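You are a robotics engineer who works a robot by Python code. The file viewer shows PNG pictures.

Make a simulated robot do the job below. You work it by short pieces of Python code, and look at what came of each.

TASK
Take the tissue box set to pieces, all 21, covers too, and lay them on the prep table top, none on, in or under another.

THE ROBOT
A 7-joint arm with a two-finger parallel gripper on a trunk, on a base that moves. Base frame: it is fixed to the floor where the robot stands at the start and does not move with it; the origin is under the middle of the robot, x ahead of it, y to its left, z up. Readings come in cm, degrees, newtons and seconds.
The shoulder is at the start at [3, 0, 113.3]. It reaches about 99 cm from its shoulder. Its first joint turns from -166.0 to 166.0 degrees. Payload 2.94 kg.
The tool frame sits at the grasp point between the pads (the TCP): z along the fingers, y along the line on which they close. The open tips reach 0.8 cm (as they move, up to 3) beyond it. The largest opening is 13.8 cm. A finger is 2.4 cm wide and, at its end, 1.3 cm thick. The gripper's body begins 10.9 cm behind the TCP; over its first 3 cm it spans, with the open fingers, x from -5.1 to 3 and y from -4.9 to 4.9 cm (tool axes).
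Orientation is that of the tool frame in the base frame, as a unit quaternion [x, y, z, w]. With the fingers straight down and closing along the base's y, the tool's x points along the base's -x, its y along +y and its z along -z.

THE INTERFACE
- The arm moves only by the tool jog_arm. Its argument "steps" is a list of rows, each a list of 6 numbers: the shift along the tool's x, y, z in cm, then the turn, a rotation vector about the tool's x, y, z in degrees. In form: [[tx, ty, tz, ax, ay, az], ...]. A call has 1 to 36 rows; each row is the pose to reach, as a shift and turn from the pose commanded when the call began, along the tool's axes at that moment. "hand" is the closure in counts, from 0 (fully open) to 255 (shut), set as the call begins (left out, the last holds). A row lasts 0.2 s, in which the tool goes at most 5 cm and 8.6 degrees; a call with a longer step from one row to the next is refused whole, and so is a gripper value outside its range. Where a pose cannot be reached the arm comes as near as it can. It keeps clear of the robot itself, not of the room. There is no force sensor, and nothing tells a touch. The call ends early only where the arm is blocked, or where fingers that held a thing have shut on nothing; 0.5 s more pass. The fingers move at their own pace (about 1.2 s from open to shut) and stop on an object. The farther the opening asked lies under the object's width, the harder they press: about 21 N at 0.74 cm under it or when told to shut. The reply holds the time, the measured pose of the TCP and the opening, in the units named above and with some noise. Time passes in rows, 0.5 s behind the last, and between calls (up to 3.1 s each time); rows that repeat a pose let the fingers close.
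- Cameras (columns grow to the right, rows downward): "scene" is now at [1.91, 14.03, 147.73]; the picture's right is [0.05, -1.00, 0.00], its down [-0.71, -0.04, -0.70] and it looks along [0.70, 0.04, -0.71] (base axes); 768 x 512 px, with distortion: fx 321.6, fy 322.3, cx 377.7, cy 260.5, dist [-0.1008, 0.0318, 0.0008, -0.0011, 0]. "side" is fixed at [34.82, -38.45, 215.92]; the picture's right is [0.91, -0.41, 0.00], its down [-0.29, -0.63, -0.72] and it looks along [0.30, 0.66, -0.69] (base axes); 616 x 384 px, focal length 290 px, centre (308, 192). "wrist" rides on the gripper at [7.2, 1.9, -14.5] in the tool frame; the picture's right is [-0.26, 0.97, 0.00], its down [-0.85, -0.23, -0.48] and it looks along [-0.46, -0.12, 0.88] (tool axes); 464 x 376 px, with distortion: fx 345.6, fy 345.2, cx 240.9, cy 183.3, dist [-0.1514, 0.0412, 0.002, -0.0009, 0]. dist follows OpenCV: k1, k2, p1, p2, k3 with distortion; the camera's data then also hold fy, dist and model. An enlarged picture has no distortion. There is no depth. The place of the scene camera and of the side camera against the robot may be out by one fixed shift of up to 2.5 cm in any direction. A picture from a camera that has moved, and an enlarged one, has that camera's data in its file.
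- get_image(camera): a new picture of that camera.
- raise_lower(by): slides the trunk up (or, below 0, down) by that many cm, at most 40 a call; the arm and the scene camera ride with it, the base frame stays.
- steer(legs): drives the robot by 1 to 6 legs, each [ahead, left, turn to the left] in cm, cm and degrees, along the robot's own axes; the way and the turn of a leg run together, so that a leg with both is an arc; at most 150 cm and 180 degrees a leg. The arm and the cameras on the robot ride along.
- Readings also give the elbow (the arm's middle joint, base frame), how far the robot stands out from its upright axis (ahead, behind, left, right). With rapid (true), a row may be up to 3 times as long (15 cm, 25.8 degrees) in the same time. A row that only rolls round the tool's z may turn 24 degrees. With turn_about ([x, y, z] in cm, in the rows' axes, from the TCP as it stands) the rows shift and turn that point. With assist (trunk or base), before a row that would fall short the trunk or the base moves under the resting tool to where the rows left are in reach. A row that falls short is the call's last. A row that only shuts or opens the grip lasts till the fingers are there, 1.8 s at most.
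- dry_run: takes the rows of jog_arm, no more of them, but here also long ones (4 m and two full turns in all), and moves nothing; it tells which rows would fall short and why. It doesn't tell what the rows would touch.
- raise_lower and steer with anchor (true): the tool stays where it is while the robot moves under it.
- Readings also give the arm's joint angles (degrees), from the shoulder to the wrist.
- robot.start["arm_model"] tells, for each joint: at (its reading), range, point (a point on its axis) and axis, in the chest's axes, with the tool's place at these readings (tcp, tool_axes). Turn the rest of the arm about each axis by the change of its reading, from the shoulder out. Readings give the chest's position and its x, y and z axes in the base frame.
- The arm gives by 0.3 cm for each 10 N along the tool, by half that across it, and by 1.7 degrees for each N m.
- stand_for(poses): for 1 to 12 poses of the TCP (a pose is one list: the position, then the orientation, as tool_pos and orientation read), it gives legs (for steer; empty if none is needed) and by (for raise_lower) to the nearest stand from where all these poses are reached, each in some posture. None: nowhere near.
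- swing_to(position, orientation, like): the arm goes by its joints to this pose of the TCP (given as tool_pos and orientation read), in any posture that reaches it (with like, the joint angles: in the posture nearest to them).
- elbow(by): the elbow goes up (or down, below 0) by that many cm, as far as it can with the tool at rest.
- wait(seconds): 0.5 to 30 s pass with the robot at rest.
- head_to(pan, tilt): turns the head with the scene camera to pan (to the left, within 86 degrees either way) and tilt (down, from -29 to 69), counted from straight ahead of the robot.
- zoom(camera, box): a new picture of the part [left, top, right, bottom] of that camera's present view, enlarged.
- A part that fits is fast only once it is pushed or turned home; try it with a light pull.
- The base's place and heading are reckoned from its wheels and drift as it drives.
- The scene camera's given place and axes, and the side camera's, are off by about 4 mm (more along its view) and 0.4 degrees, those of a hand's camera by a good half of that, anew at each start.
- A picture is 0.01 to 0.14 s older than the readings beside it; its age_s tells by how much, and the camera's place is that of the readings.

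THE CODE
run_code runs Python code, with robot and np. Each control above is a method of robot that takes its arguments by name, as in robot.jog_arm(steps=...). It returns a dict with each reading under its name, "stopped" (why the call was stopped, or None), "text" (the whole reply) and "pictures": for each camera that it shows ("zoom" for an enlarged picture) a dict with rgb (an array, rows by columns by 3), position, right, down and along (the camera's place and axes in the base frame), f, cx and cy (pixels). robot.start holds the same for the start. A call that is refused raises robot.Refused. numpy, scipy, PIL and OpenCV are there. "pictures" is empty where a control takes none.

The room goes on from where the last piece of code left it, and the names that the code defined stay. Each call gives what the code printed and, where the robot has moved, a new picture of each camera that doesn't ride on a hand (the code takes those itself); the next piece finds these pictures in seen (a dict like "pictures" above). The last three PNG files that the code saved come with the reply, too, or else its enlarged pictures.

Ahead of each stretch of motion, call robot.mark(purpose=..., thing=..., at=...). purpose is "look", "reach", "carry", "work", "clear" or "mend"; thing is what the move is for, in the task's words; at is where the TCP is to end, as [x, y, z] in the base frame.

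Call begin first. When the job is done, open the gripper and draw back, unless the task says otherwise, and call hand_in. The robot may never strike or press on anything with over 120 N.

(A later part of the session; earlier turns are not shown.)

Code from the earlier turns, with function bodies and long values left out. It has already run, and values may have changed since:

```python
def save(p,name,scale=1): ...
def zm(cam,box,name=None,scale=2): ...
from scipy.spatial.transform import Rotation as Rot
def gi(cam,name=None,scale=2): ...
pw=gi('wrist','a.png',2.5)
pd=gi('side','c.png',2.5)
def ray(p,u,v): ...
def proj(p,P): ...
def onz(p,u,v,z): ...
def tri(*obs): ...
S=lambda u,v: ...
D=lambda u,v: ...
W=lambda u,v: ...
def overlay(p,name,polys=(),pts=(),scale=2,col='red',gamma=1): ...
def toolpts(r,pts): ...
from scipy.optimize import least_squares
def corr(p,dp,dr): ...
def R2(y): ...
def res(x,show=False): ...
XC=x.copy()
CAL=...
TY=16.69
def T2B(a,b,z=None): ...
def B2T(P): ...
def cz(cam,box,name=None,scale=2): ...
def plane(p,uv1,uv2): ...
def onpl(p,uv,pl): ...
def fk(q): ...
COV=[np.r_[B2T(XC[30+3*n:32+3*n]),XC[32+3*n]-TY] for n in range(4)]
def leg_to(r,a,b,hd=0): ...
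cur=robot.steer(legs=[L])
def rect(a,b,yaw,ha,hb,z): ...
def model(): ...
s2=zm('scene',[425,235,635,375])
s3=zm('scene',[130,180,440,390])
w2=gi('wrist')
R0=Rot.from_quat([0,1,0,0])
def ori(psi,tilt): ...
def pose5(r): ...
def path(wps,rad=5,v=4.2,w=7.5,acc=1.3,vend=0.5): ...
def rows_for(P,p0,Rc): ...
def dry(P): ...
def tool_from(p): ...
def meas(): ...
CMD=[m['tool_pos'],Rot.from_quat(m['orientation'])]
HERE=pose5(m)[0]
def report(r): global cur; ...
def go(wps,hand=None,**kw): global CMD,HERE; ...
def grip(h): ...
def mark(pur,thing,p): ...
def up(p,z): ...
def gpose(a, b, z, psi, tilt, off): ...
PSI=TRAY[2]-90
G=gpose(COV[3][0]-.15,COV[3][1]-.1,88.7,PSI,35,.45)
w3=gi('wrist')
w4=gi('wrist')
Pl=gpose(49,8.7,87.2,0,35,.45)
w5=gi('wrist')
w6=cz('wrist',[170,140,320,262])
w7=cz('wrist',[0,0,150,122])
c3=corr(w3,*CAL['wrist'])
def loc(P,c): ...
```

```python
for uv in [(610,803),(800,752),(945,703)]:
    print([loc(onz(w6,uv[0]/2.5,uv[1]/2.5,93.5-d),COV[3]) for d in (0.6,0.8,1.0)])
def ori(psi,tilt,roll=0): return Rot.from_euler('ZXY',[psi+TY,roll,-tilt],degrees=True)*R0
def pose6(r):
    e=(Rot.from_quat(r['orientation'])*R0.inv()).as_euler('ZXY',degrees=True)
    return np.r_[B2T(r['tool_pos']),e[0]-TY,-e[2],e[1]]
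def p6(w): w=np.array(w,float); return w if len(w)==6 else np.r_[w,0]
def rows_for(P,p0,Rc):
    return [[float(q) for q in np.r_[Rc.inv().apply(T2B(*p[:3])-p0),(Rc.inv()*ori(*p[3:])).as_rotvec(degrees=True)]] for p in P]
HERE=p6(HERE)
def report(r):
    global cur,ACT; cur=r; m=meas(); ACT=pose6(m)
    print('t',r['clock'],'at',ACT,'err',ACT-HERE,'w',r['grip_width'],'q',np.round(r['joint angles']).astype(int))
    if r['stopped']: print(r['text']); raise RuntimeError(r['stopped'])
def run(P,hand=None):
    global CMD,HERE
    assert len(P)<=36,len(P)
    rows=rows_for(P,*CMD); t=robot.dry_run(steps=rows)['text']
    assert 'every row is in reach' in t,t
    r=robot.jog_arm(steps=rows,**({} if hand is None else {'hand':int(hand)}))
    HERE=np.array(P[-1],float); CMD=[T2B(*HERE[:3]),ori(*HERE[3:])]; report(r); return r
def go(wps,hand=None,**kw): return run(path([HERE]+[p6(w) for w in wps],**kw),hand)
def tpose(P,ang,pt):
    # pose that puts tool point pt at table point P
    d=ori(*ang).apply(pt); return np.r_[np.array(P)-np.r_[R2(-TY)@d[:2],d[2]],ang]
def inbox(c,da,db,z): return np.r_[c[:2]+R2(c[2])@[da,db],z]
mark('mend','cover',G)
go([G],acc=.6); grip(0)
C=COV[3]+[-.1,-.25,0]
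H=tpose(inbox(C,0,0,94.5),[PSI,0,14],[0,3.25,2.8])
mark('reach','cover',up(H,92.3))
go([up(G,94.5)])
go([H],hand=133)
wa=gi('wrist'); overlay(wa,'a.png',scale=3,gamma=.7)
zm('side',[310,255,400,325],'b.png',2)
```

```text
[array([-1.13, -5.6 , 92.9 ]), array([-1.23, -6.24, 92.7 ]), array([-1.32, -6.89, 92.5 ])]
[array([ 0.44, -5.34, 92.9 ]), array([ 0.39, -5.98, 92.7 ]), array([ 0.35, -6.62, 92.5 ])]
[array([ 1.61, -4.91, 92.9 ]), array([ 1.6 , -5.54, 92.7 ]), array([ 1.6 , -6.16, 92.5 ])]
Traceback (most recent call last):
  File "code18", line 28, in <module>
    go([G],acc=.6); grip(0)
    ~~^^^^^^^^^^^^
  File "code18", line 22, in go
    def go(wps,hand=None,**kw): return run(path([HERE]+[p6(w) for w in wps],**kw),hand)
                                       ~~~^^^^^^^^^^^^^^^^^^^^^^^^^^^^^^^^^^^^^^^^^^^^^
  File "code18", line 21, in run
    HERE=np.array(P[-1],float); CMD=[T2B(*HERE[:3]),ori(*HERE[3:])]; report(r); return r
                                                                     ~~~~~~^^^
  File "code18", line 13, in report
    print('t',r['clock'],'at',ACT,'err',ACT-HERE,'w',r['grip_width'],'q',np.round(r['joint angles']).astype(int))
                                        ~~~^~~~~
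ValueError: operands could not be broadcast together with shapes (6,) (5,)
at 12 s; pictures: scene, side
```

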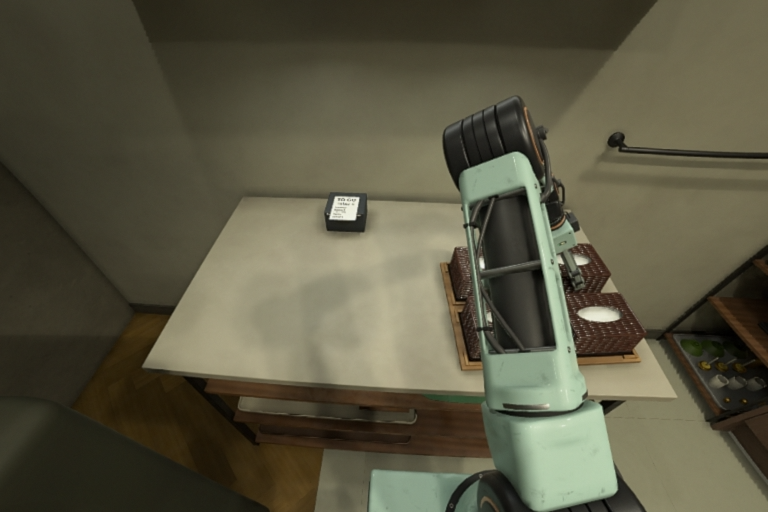

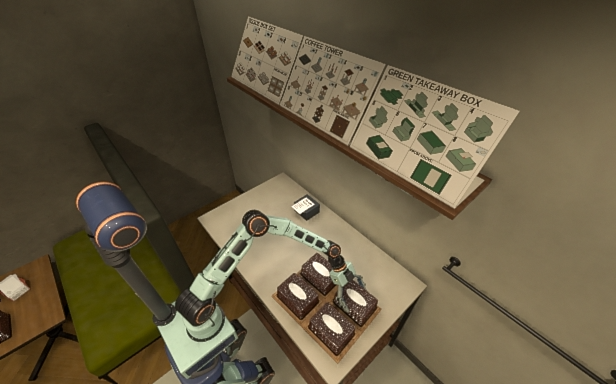

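```python
def path(wps,rad=5,v=4.2,w=7.5,acc=1.3,vend=0.5):
    W=np.array(wps,float); pts=[W[0]]
    rad=np.broadcast_to(rad,(max(len(W)-2,0),))
    for i in range(1,len(W)-1):
        d0=W[i-1]-W[i]; d1=W[i+1]-W[i]; n0=np.linalg.norm(d0[:3])+1e-9; n1=np.linalg.norm(d1[:3])+1e-9
        f0=min(rad[i-1]/n0,1 if i==1 else .5); f1=min(rad[i-1]/n1,1 if i==len(W)-2 else .5)
        A=W[i]+d0*f0; B=W[i]+d1*f1
        for t in np.linspace(0,1,21): pts.append((1-t)**2*A+2*t*(1-t)*W[i]+t*t*B)
    pts.append(W[-1]); P=np.array(pts); d=np.diff(P,axis=0)
    Rs=Rot.from_euler('ZXY',np.stack([P[:,3],P[:,5],-P[:,4]],1),degrees=True); da=np.degrees((Rs[:-1].inv()*Rs[1:]).magnitude())
    ds=((np.linalg.norm(d[:,:3],axis=1))**4+(da*v/w)**4)**.25+1e-9
    s=np.r_[0,np.cumsum(ds)]; g=np.linspace(0,s[-1],600)
    sp=np.minimum(v,np.minimum(np.sqrt(.5**2+2*acc*g),np.sqrt(vend**2+2*acc*.7*(s[-1]-g))))
    t=np.r_[0,np.cumsum(np.diff(g)/(.5*(sp[1:]+sp[:-1])))]; n=int(np.ceil(t[-1]))
    si=np.interp(np.linspace(0,t[-1],n+1)[1:],t,g)
    return np.stack([np.interp(si,s,P[:,k]) for k in range(6)],1)
HERE=p6(HERE); report(cur)
grip(0)
C=COV[3]+[-.1,-.25,0]
H=tpose(inbox(C,0,0,94.5),[PSI,0,14],[0,3.25,2.8])
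mark('reach','cover',up(H,92.3))
go([up(G,94.5)])
go([H],hand=133)
wa=gi('wrist'); overlay(wa,'a.png',scale=3,gamma=.7)
zm('side',[310,255,400,325],'b.png',2)
```

```text
t 11.6 at [ 30.49  16.52  89.81 -85.21  35.26   0.27] err [ 0.24 -0.19  0.74  0.06  0.26  0.27] w 11.85 q [-12  57 -41  87  -1  34  76]
t 12.4 at [ 30.39  16.62  89.08 -85.13  34.79   0.27] err [ 0.14 -0.1   0.01  0.13 -0.21  0.27] w 13.76 q [-11  57 -41  87  -1  33  76]
t 13.8 at [ 30.38  16.57  94.62 -85.25  34.75   0.3 ] err [ 0.13 -0.15  0.12  0.02 -0.25  0.3 ] w 13.76 q [-12  51 -42  87  -2  38  73]
t 16.2 at [ 26.72  15.9   96.44 -85.14  -0.02  14.14] err [ 0.22 -0.09  0.01  0.12 -0.02  0.14] w 6.57 q [ 26  37 -13  88  23  46  35]
at 16 s; pictures: scene, side, a.png, b.png
```

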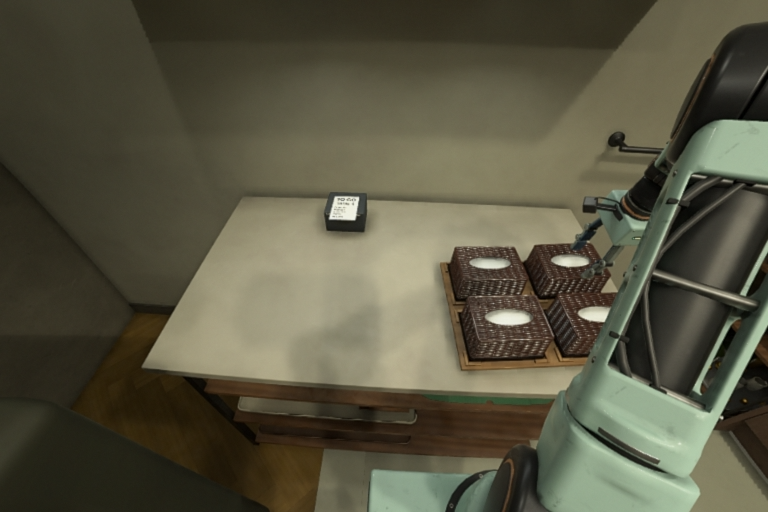

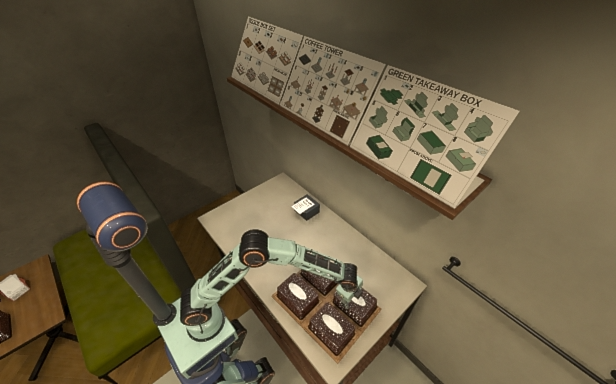

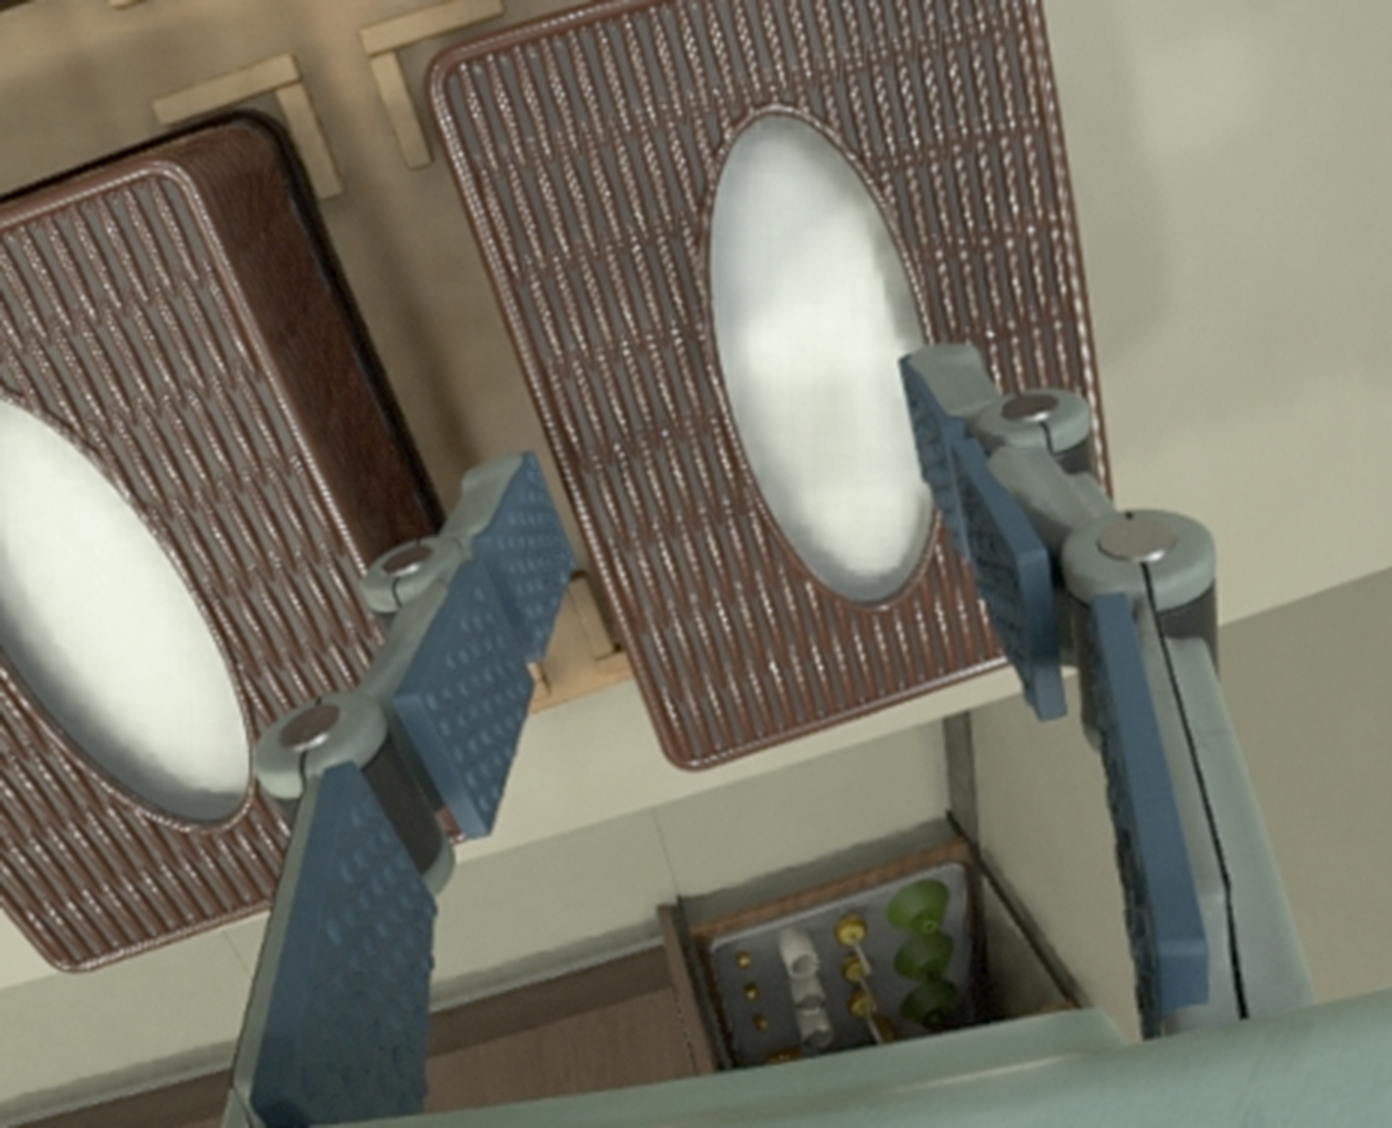

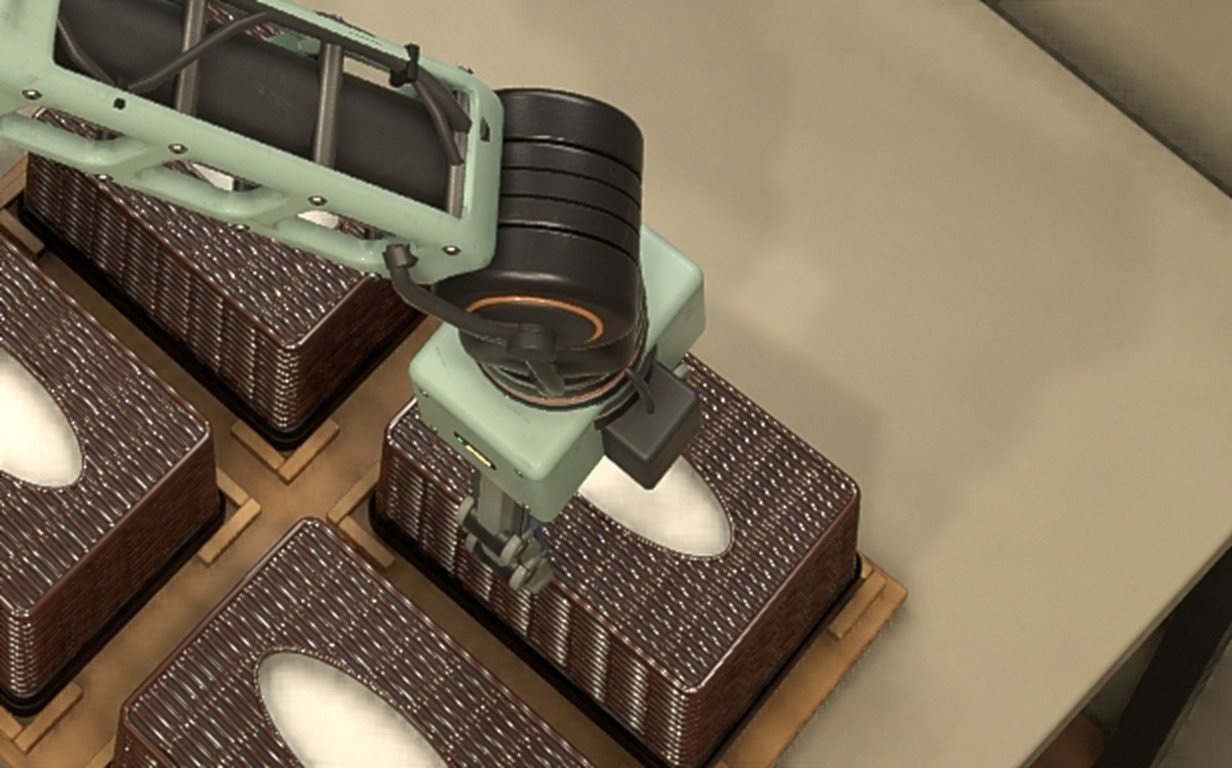

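```python
sa=cz('scene',[505,225,625,305]); overlay(sa,'a.png',model(),scale=2,gamma=.55)
ca=corr(wa,*CAL['wrist']); overlay(ca,'b.png',model(),scale=3,gamma=.7)
da=cz('side',[325,275,395,330]); overlay(da,'c.png',model(),scale=2.5,gamma=.5)
p,Rt=tool_from(wa)
def intool(c,uv,ax,val,ref):
    p,Rt=tool_from(ref); o,d=ray(c,*uv); o=Rt.inv().apply(o-p); d=Rt.inv().apply(d); return o+d*(val-o[ax])/d[ax]
for uv,xx in [((901,358),1.16),((533,453),1.16),((576,552),-1.16)]: print(intool(ca,np.array(uv)/3,0,xx,wa))
for uv,xx in [((1148,343),1.16),((314,552),1.16),((371,661),-1.16)]: print(intool(corr(pw,*CAL['wrist']),np.array(uv)/3,0,xx,pw))
```

```text
[1.16 3.27 2.73]
[ 1.16 -3.43  2.68]
[-1.16 -3.46  3.09]
[1.16 7.05 0.72]
[ 1.16 -6.9   0.71]
[-1.16 -6.89  0.73]
at 16 s; pictures: a.png, b.png, c.png
```

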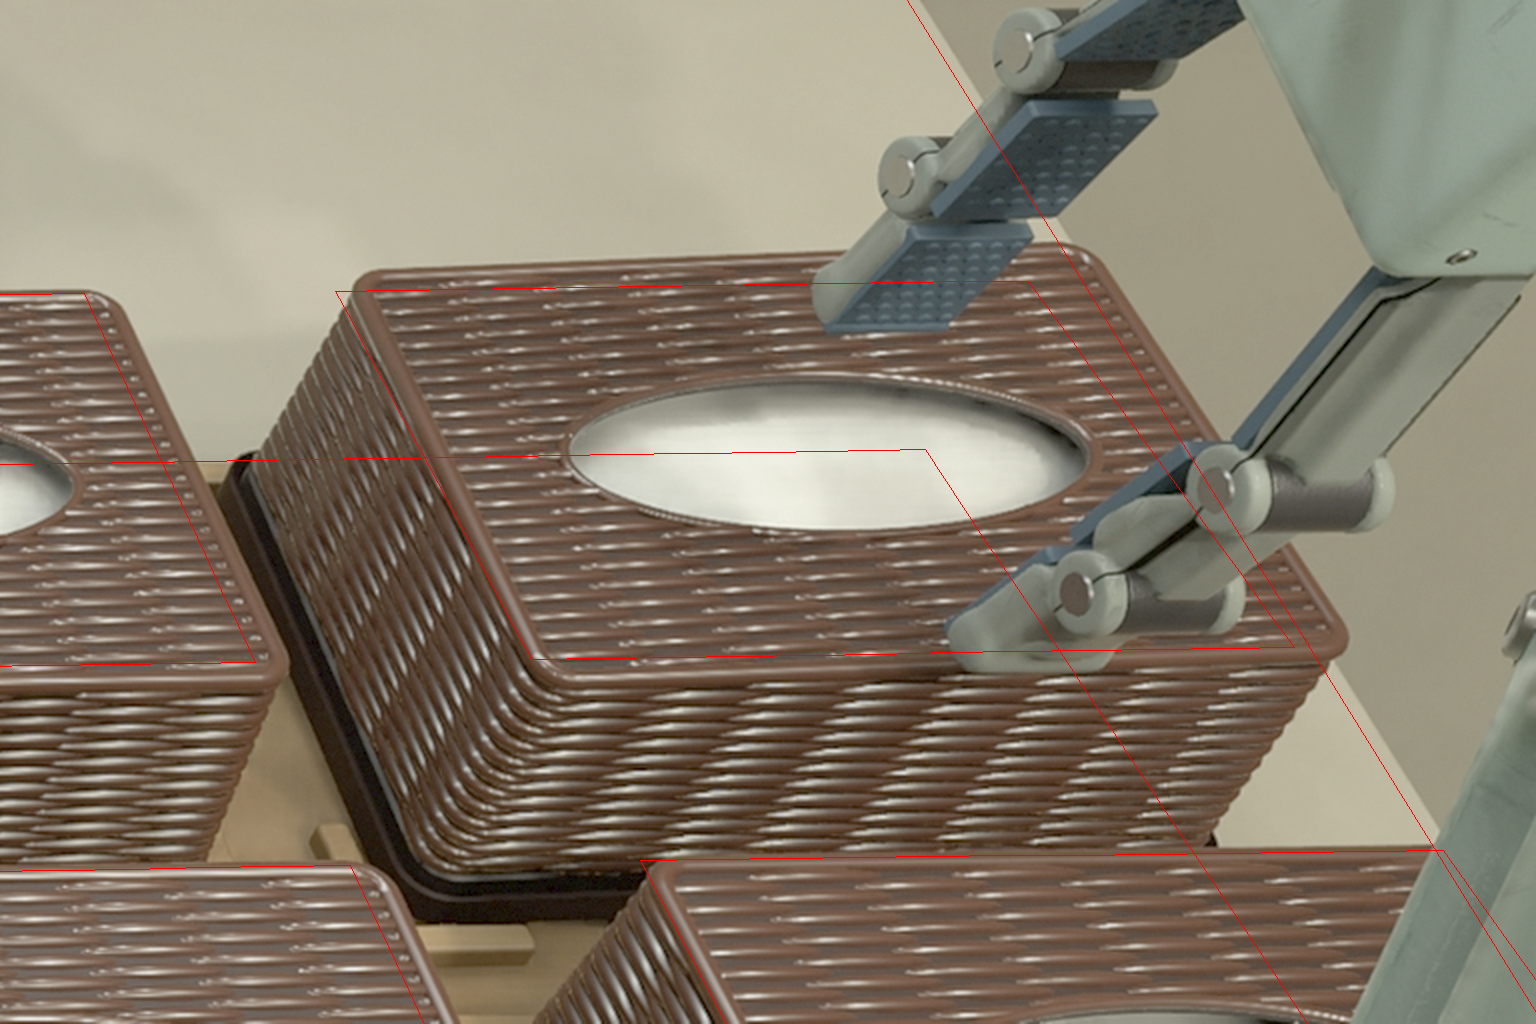

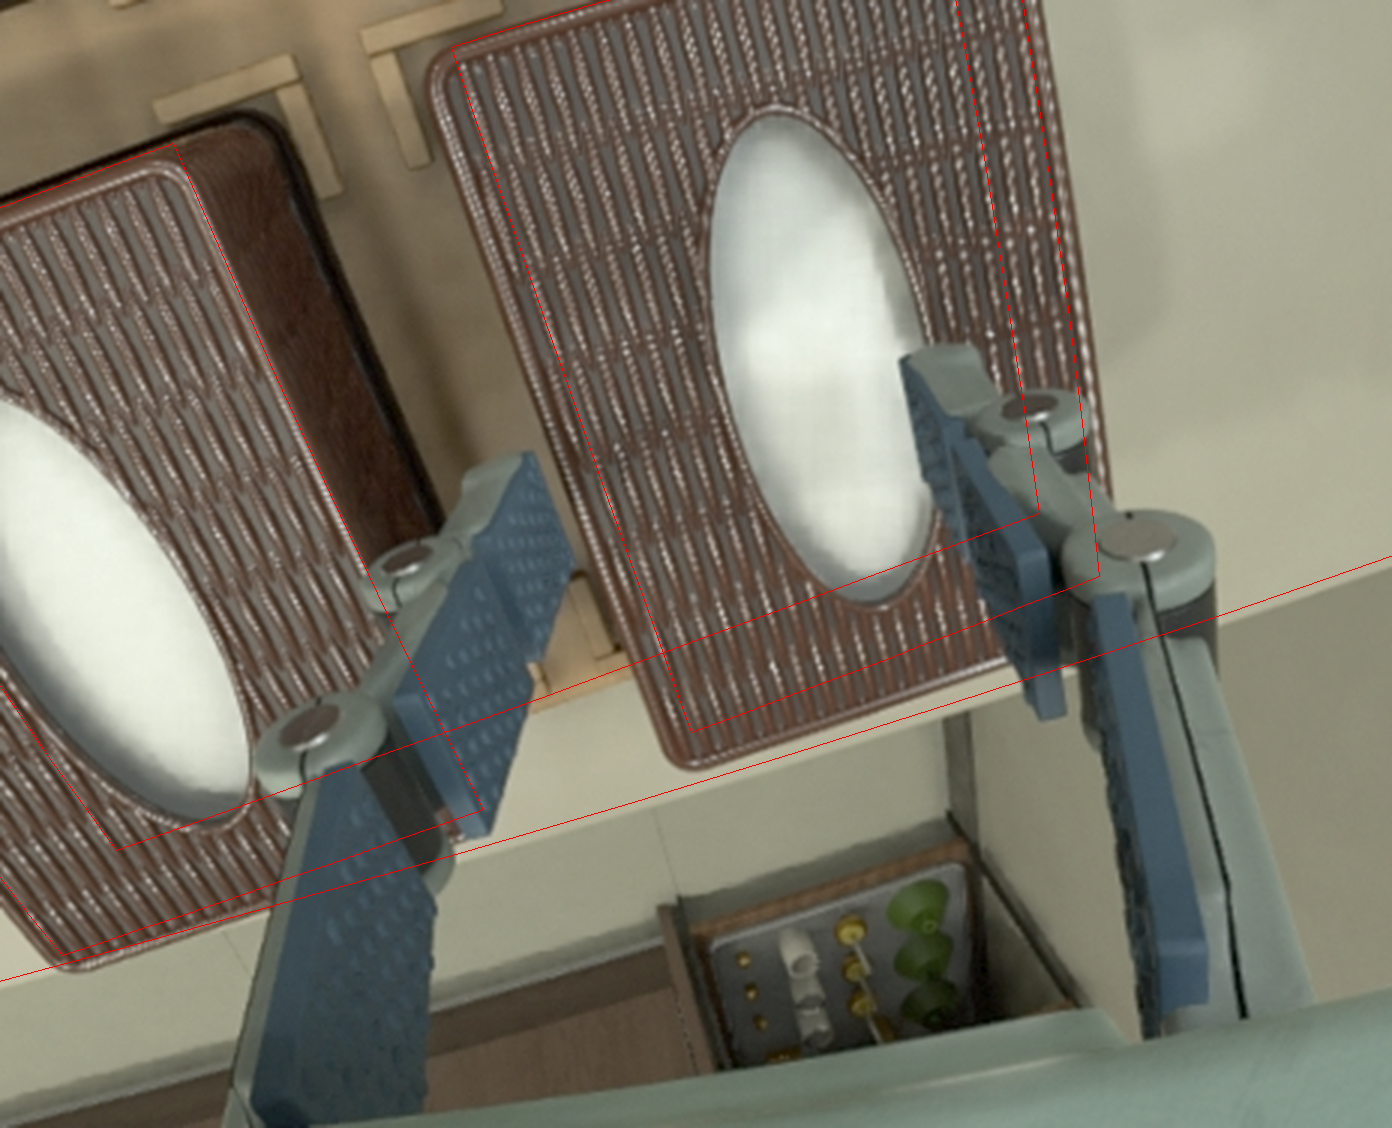

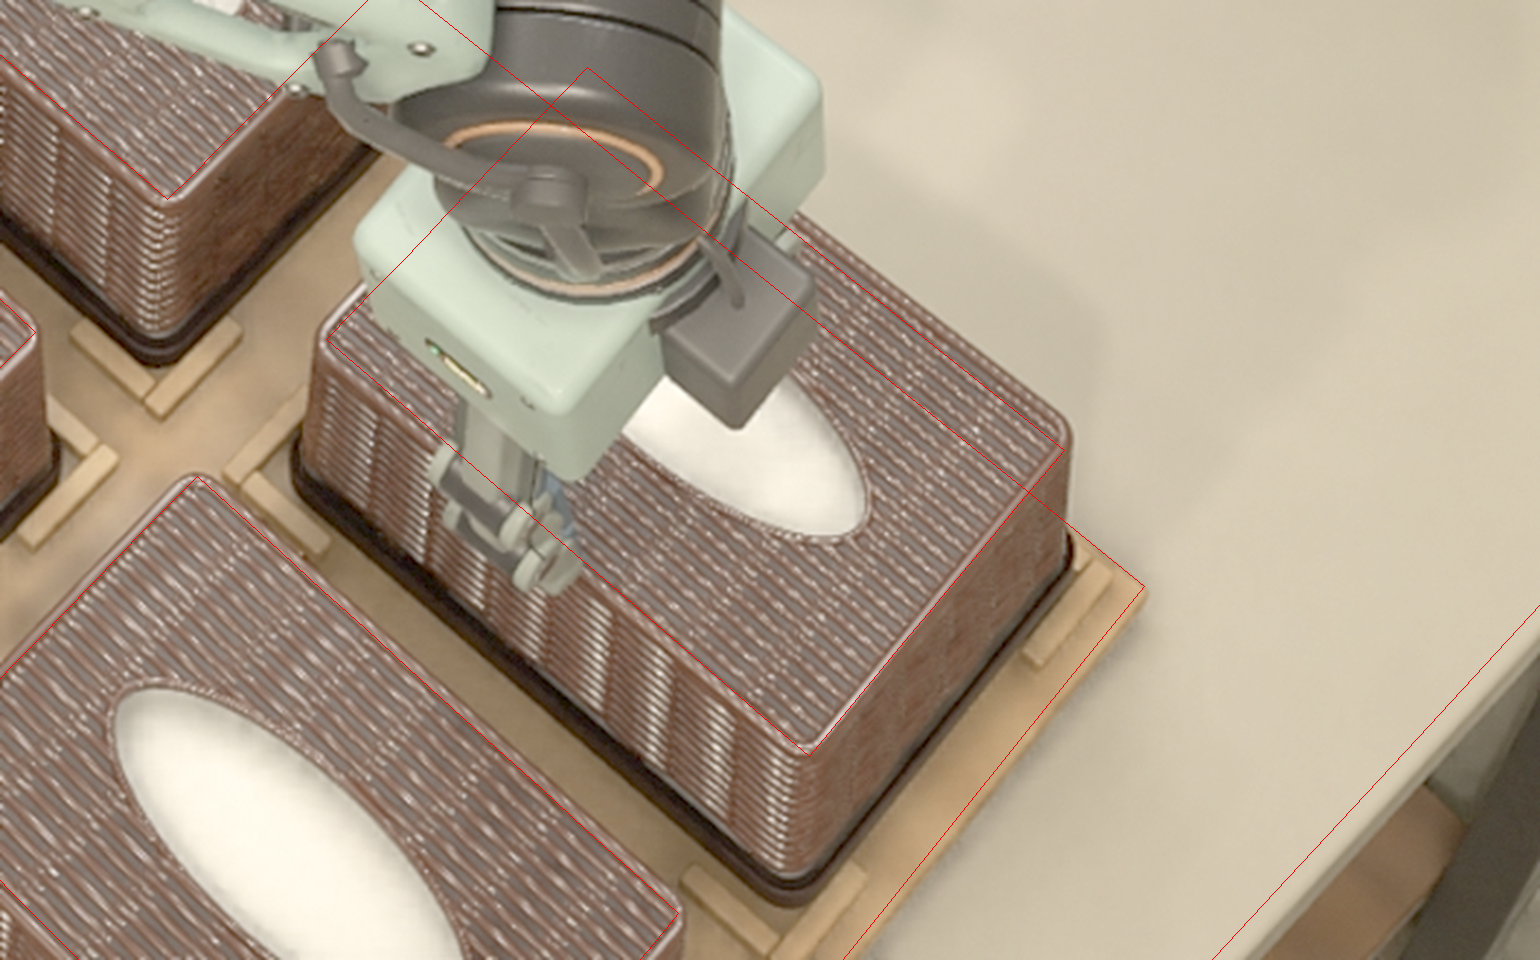

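```python
PIC2={'sa':(dict(sa,**{k:s2[k] for k in('position','right','down','along')}),2,'s'),'s2':(s2,2,'s'),'s3':(s3,2,'s'),'wa':(wa,3,'w'),'w2':(w2,3,'w'),'w3':(w3,3,'w'),'w4':(w4,2,'w')}
tr2={(-1,1):dict(s2=(254,934),w2=(176,238)),(1,1):dict(s2=(101,207),w2=(503,815))}
cv2_=[{(-1,1):dict(s2=(376,739),w2=(43,379)),(-1,-1):dict(s2=(903,730)),(1,-1):dict(s2=(767,431)),(1,1):dict(s2=(297,438))},
{(1,1):dict(wa=(172,163),sa=(657,866),s2=(936,429)),(-1,-1):dict(wa=(70,966),w3=(40,725))},
{(1,-1):dict(sa=(108,298),s2=(613,99)),(-1,-1):dict(sa=(279,676),s2=(711,318)),(-1,1):dict(s2=(262,324)),(1,1):dict(s2=(203,104),w2=(402,911))},
{(-1,1):dict(s2=(875,316),w3=(152,130),w4=(58,338)),(1,1):dict(s2=(756,96),w4=(806,139)),(1,-1):dict(s2=(1164,91),w3=(1002,498),w4=(719,479)),(-1,-1):dict(w3=(568,601),w4=(390,545))}]
tb2={(-1,1):dict(s3=(79,905)),(1,1):dict(s3=(593,93))}
def res2(x,show=False):
    r=list(res(x[:51])); sh=x[0:3]; C={'s':(sh+x[3:6]+x[54:57],x[6:9]+x[57:60]),'w':(x[15:18],x[18:21])}
    r+=list(x[51:54]/.5)+list(x[54:57]/[.25,.25,.05])+list(x[57:60]/.05)
    cams={k:(corr(p,*C[c]),s) for k,(p,s,c) in PIC2.items()}
    def ob(P,o,sig,mv=True):
        if mv: P=np.r_[R2(x[53])@(P[:2]-[13,21])+[13,21]+x[51:53],P[2]]
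        for k,uv in o.items():
            c,s=cams[k]; e=proj(c,P)[0]*s-uv; r.extend(e/sig)
            if show: print(k,e,end=';')
    tx,ty,yaw,TA,TB,zt,la,lb,zc=x[21:30]
    for (i,j),o in tr2.items(): ob(np.r_[[tx,ty]+R2(yaw)@[i*TA,j*TB],zt],o,2.5)
    for n in range(4):
        c=x[30+3*n:33+3*n]
        for (i,j),o in cv2_[n].items(): ob(np.r_[c[:2]+R2(c[2])@[i*la,j*lb],zc],o,3)
    t=x[42:48]
    for (i,j),o in tb2.items(): ob(np.r_[t[:2]+R2(t[2])@[i*t[3],j*t[4]],t[5]],o,2)
    p,Rt=tool_from(w2)
    for (i,j),o in [((1,1),dict(s3=(953,428),w2=(1148,343))),((1,-1),dict(s3=(1336,444),w2=(314,552)))]: ob(p+Rt.apply([i*x[48],j*x[49],x[50]]),o,3,False)
    p,Rt=tool_from(wa)
    for (i,j),o in [((1,1),dict(sa=(834,334),wa=(901,358))),((-1,1),dict(sa=(947,329))),((1,-1),dict(sa=(947,626),wa=(533,453)))]: ob(p+Rt.apply([i*x[48],j*3.33,x[60]]),o,4,False)
    return np.array(r)
sol=least_squares(res2,np.r_[XC,np.zeros(9),2.75]); x=sol.x; res2(x,True); print(sol.cost)
sd=np.sqrt(np.diag(np.linalg.inv(sol.jac.T@sol.jac)))
for nm,a,b in [('sh',0,3),('s',3,9),('d',9,15),('w',15,21),('tray',21,30),('cov',30,42),('tab',42,48),('tip',48,51),('drift',51,61)]: print(nm,x[a:b],sd[a:b])
```

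```text
s2 [2.49 1.38];w2 [-3.15  2.38];s2 [0.32 0.1 ];w2 [2.36 1.03];s2 [ 0.01 -2.57];w2 [-0.69 -0.78];s2 [ 0.45 -1.53];s2 [0.36 2.65];s2 [-0.76  2.19];wa [ 4.29 -2.67];sa [1.69 2.67];s2 [-0.51  2.03];wa [-4.06 -1.27];w3 [ 3.21 -2.45];sa [-3.58  2.21];s2 [0.17 1.46];sa [-3.38 -2.95];s2 [ 1.73 -0.73];s2 [ 1.71 -1.24];s2 [2.63 1.13];w2 [0.13 2.08];s2 [-2.31 -2.93];w3 [-1.3   1.53];w4 [0.11 0.81];s2 [1.07 0.98];w4 [ 0.5  -0.29];s2 [-2.36 -0.04];w3 [-1.63 -0.6 ];w4 [-7.05 -1.21];w3 [-0.87 -1.2 ];w4 [3.94 0.5 ];s3 [0.49 0.01];s3 [ 0.43 -0.84];s3 [0.93 0.34];w2 [-4.03  1.24];s3 [-0.74  0.34];w2 [-3.78  0.15];sa [-0.18 -1.43];wa [-0.31 -0.43];sa [-1.33  1.78];sa [ 1.48 -3.93];wa [ 2.36 -2.49];51.49858407819337
sh [-1.24  0.41 -0.33] [0.35 0.33 0.35]
s [ 0.02  0.19 -0.05 -0.16 -0.27 -0.11] [0.33 0.32 0.32 0.09 0.09 0.07]
d [-0.07 -0.18  0.04  0.01 -0.24  0.06] [0.34 0.32 0.32 0.15 0.14 0.13]
w [-0.03  0.06 -0.07  0.1  -0.06 -0.03] [0.04 0.03 0.13 0.07 0.06 0.07]
tray [66.72 16.25 21.43 15.73 20.75 82.94  5.44  7.75 90.88] [0.11 0.07 0.12 0.05 0.05 0.16 0.02 0.02 0.13]
cov [55.4  23.1  21.31 63.04  3.5  21.18 70.26 28.92 21.22 78.    9.36 21.5 ] [0.08 0.04 0.16 0.08 0.05 0.16 0.1  0.06 0.2  0.08 0.06 0.17]
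tab [68.17 49.92 16.78 32.74 58.34 82.07] [0.2  0.16 0.12 0.12 0.17 0.2 ]
tip [1.15 6.92 0.51] [0.02 0.03 0.12]
drift [-0.07 -0.25 -0.05  0.12  0.13 -0.03 -0.03 -0.03 -0.01  2.67] [0.06 0.09 0.08 0.09 0.08 0.04 0.04 0.05 0.05 0.16]
at 16 s; pictures: none, as the robot has not moved
```

```python
XC=x.copy()
mv=lambda P:R2(x[53])@(np.array(P[:2])-[13,21])+[13,21]+x[51:53]
TY=x[44]+x[53]; TO=mv(x[42:44]+R2(x[44])@[-x[45],-x[46]]); ZT=x[47]
dpos=np.array(pd['position'])+x[0:3]+x[9:12]; dpos=np.r_[mv(dpos),dpos[2]]
Ad=np.stack([pd['right'],pd['down'],pd['along']],1)
CAL={'scene':(x[0:3]+x[3:6]+x[54:57],x[6:9]+x[57:60]),'side':(dpos-pd['position'],x[12:15]+Ad.T@[0,0,x[53]]),'wrist':(x[15:18].copy(),x[18:21].copy())}
COV=[np.r_[B2T(mv(x[30+3*n:32+3*n])),x[32+3*n]+x[53]-TY] for n in range(4)]
TRAY=np.r_[B2T(mv(x[21:23])),x[23]+x[53]-TY]; PSI=TRAY[2]-90
HERE=pose6(dict(tool_pos=CMD[0],orientation=CMD[1].as_quat()))
print(COV,TRAY,HERE)
def cw(name=None,scale=2,gamma=.7):
    p=gi('wrist'); q=corr(p,*CAL['wrist']); q['raw']=p
    if name: overlay(q,name,scale=scale,gamma=gamma)
    return q
sa=cz('scene',[505,225,625,305]); ca=cw(); da=cz('side',[325,275,395,330])
obs=[((1,1),sa,2,(368,279)),((1,-1),sa,2,(1078,248)),((-1,1),sa,2,(557,680)),((-1,-1),sa,2,(1339,645)),((-1,1),ca,3,(440,62)),((-1,-1),ca,3,(684,762)),((-1,1),da,2.5,(324,332)),((-1,-1),da,2.5,(808,748)),((1,-1),da,2.5,(1068,428))]
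def fitbox(obs,y0):
    def f(y):
        Rb=Rot.from_euler('ZXY',y[3:6],degrees=True)
        return np.concatenate([proj(c,T2B(*(y[:3]+Rb.apply([i*XC[27],j*XC[28],0]))))[0]*s-uv for (i,j),c,s,uv in obs])
    s=least_squares(f,y0); return s.x,s.fun
BX,e=fitbox(obs,np.r_[COV[3][:2],91,5,0,0]); print(BX,e)
print('slot',[loc(onz(ca,u/3,v/3,BX[2]+.1),np.r_[BX[:2],BX[3]]) for u,v in [(775,112),(711,300),(870,604),(915,300)]])
```

```text
[array([12.78, 36.35,  4.53]), array([14.43, 15.39,  4.4 ]), array([28.68, 37.64,  4.44]), array([30.45, 16.67,  4.73])] [21.64 26.53  4.65] [ 26.48  16.46  96.43 -85.29  -0.    14.  ]
[30.22 16.75 91.55  4.63 -2.14 -3.53] [-1.6  -0.67  3.17  1.46 -1.85 -6.77  0.07 -2.04  1.04  2.4   4.12 -3.13 -4.45  8.88 -3.41  0.5  -3.08  0.51]
slot [array([ 0.01,  5.29, 91.65]), array([-2.07,  2.3 , 91.65]), array([-0.43, -5.38, 91.65]), array([ 1.93,  1.03, 91.65])]
at 16 s; pictures: 080_zoom.png, 082_zoom.png
```

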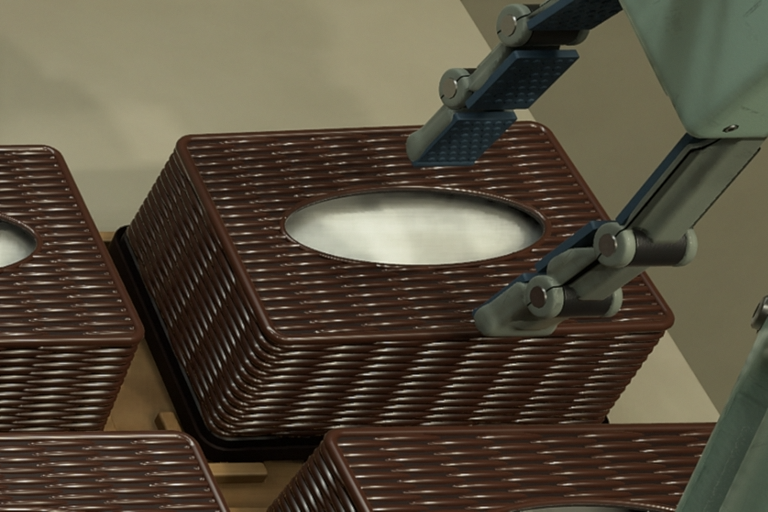

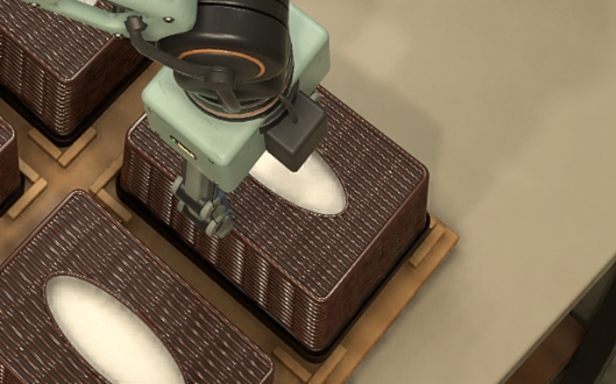

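```python
m=meas(); CMD=[m['tool_pos'],Rot.from_quat(m['orientation'])]; HERE=pose6(m); print(HERE)
hw=lambda w:int(round(255*(1-w/13.77)))
def tipz(w):
    L=5.7; y0=2.4; return 2.95-L+np.sqrt(L*L-(w/2-y0)**2)
print(tipz(13.77),tipz(6.57))
C=np.r_[BX[:2],BX[3]]
w0=5.85; TP=[0,w0/2,2.8]
A1=tpose(inbox(C,-.65,0,93.3),[PSI,0,14],TP); A2=tpose(inbox(C,-.6,0,92.0),[PSI,0,14],TP); A3=tpose(inbox(C,-.1,0,91.0),[PSI,0,14],TP); A4=tpose(inbox(C,-.1,0,90.15),[PSI,0,14],TP)
mark('reach','cover',A4)
go([A1,A2,A3,A4],hand=hw(w0),rad=.5,v=.7,vend=.25)
cw('a.png',2.5); overlay(cz('scene',[505,225,625,305]),'b.png',scale=1.5,gamma=.55)
```

```text
[ 26.7   16.37  96.44 -85.18  -0.02  14.14]
0.7677798396147542 2.8808769299284105
t 17.8 at [ 26.61  16.47  92.61 -84.97   0.3   14.5 ] err [-0.    0.02  0.45  0.37  0.3   0.5 ] w 5.94 q [ 27  40 -11  90  25  41  33]
at 18 s; pictures: scene, side, a.png, b.png
```

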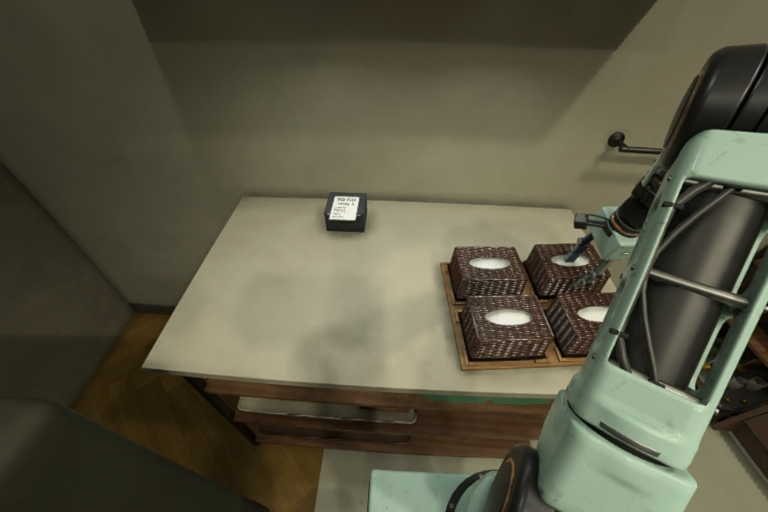

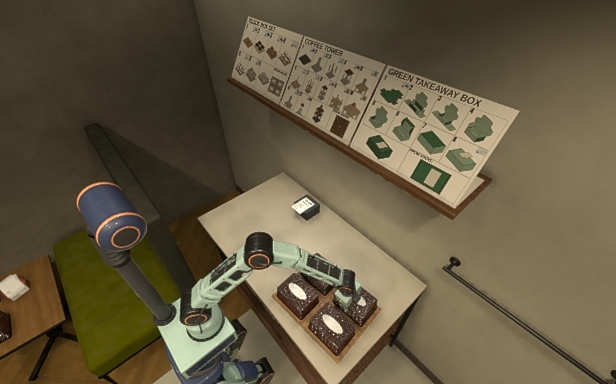

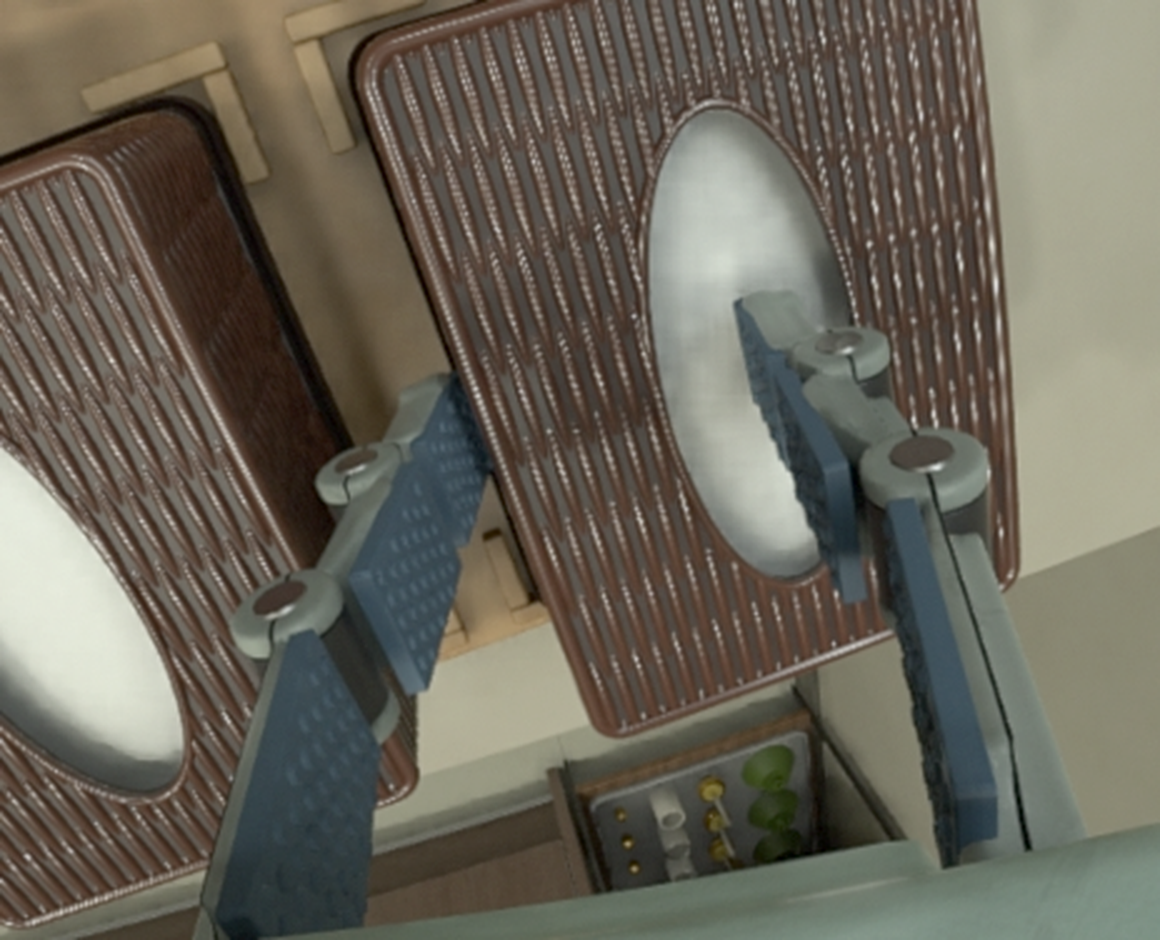

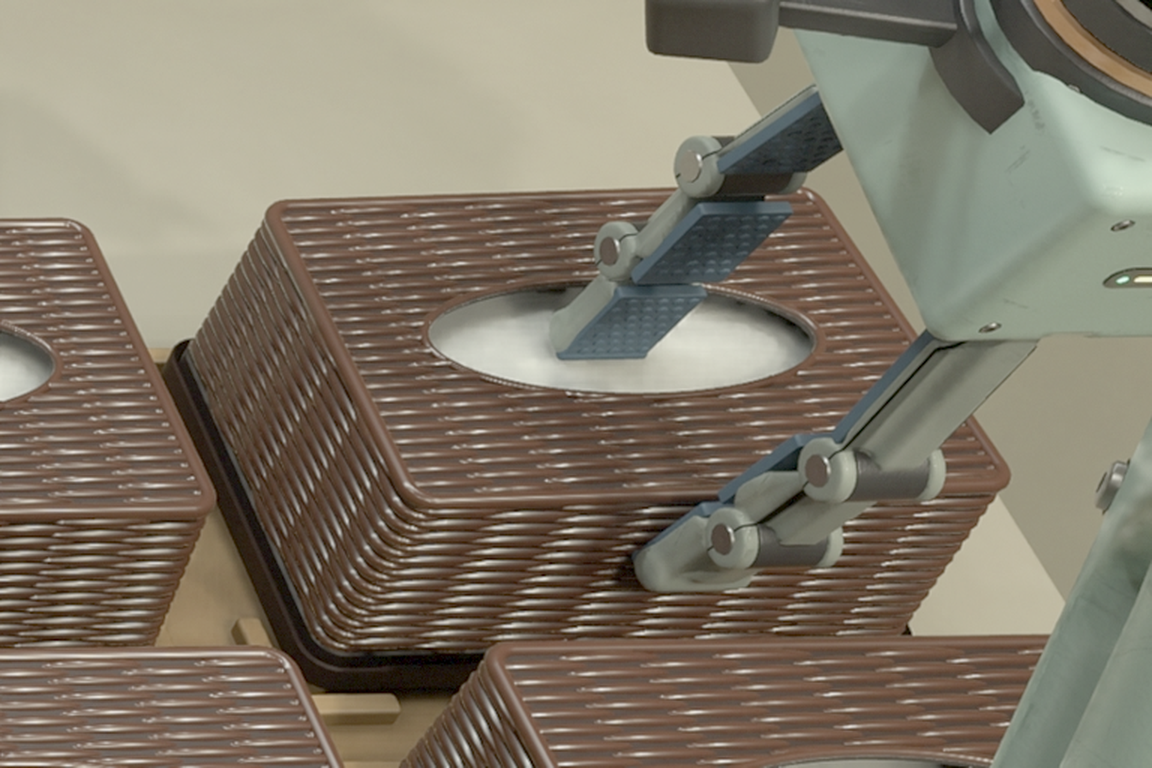

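```python
w1=4.85; TP1=[0,w1/2,2.85]
P=[tpose(inbox(C,-.1,0,89.75),[PSI,0,r],TP1) for r in (14,12.5,10.5,8.5,6.5,4.5,3)]
mark('work','cover',P[-1])
run(P,hand=hw(w1))
cw('a.png',2.5); overlay(cz('scene',[505,225,625,305]),'b.png',scale=1.5,gamma=.55); overlay(cz('side',[325,275,395,330]),'c.png',scale=2,gamma=.5)
```

```text
t 19.5 at [ 27.74  16.49  93.29 -85.57   0.43   3.91] err [ 0.19 -0.04  0.82 -0.22  0.43  0.91] w 5.0 q [ 20  46 -18  77  18  56  44]
at 20 s; pictures: scene, side, a.png, b.png, c.png
```

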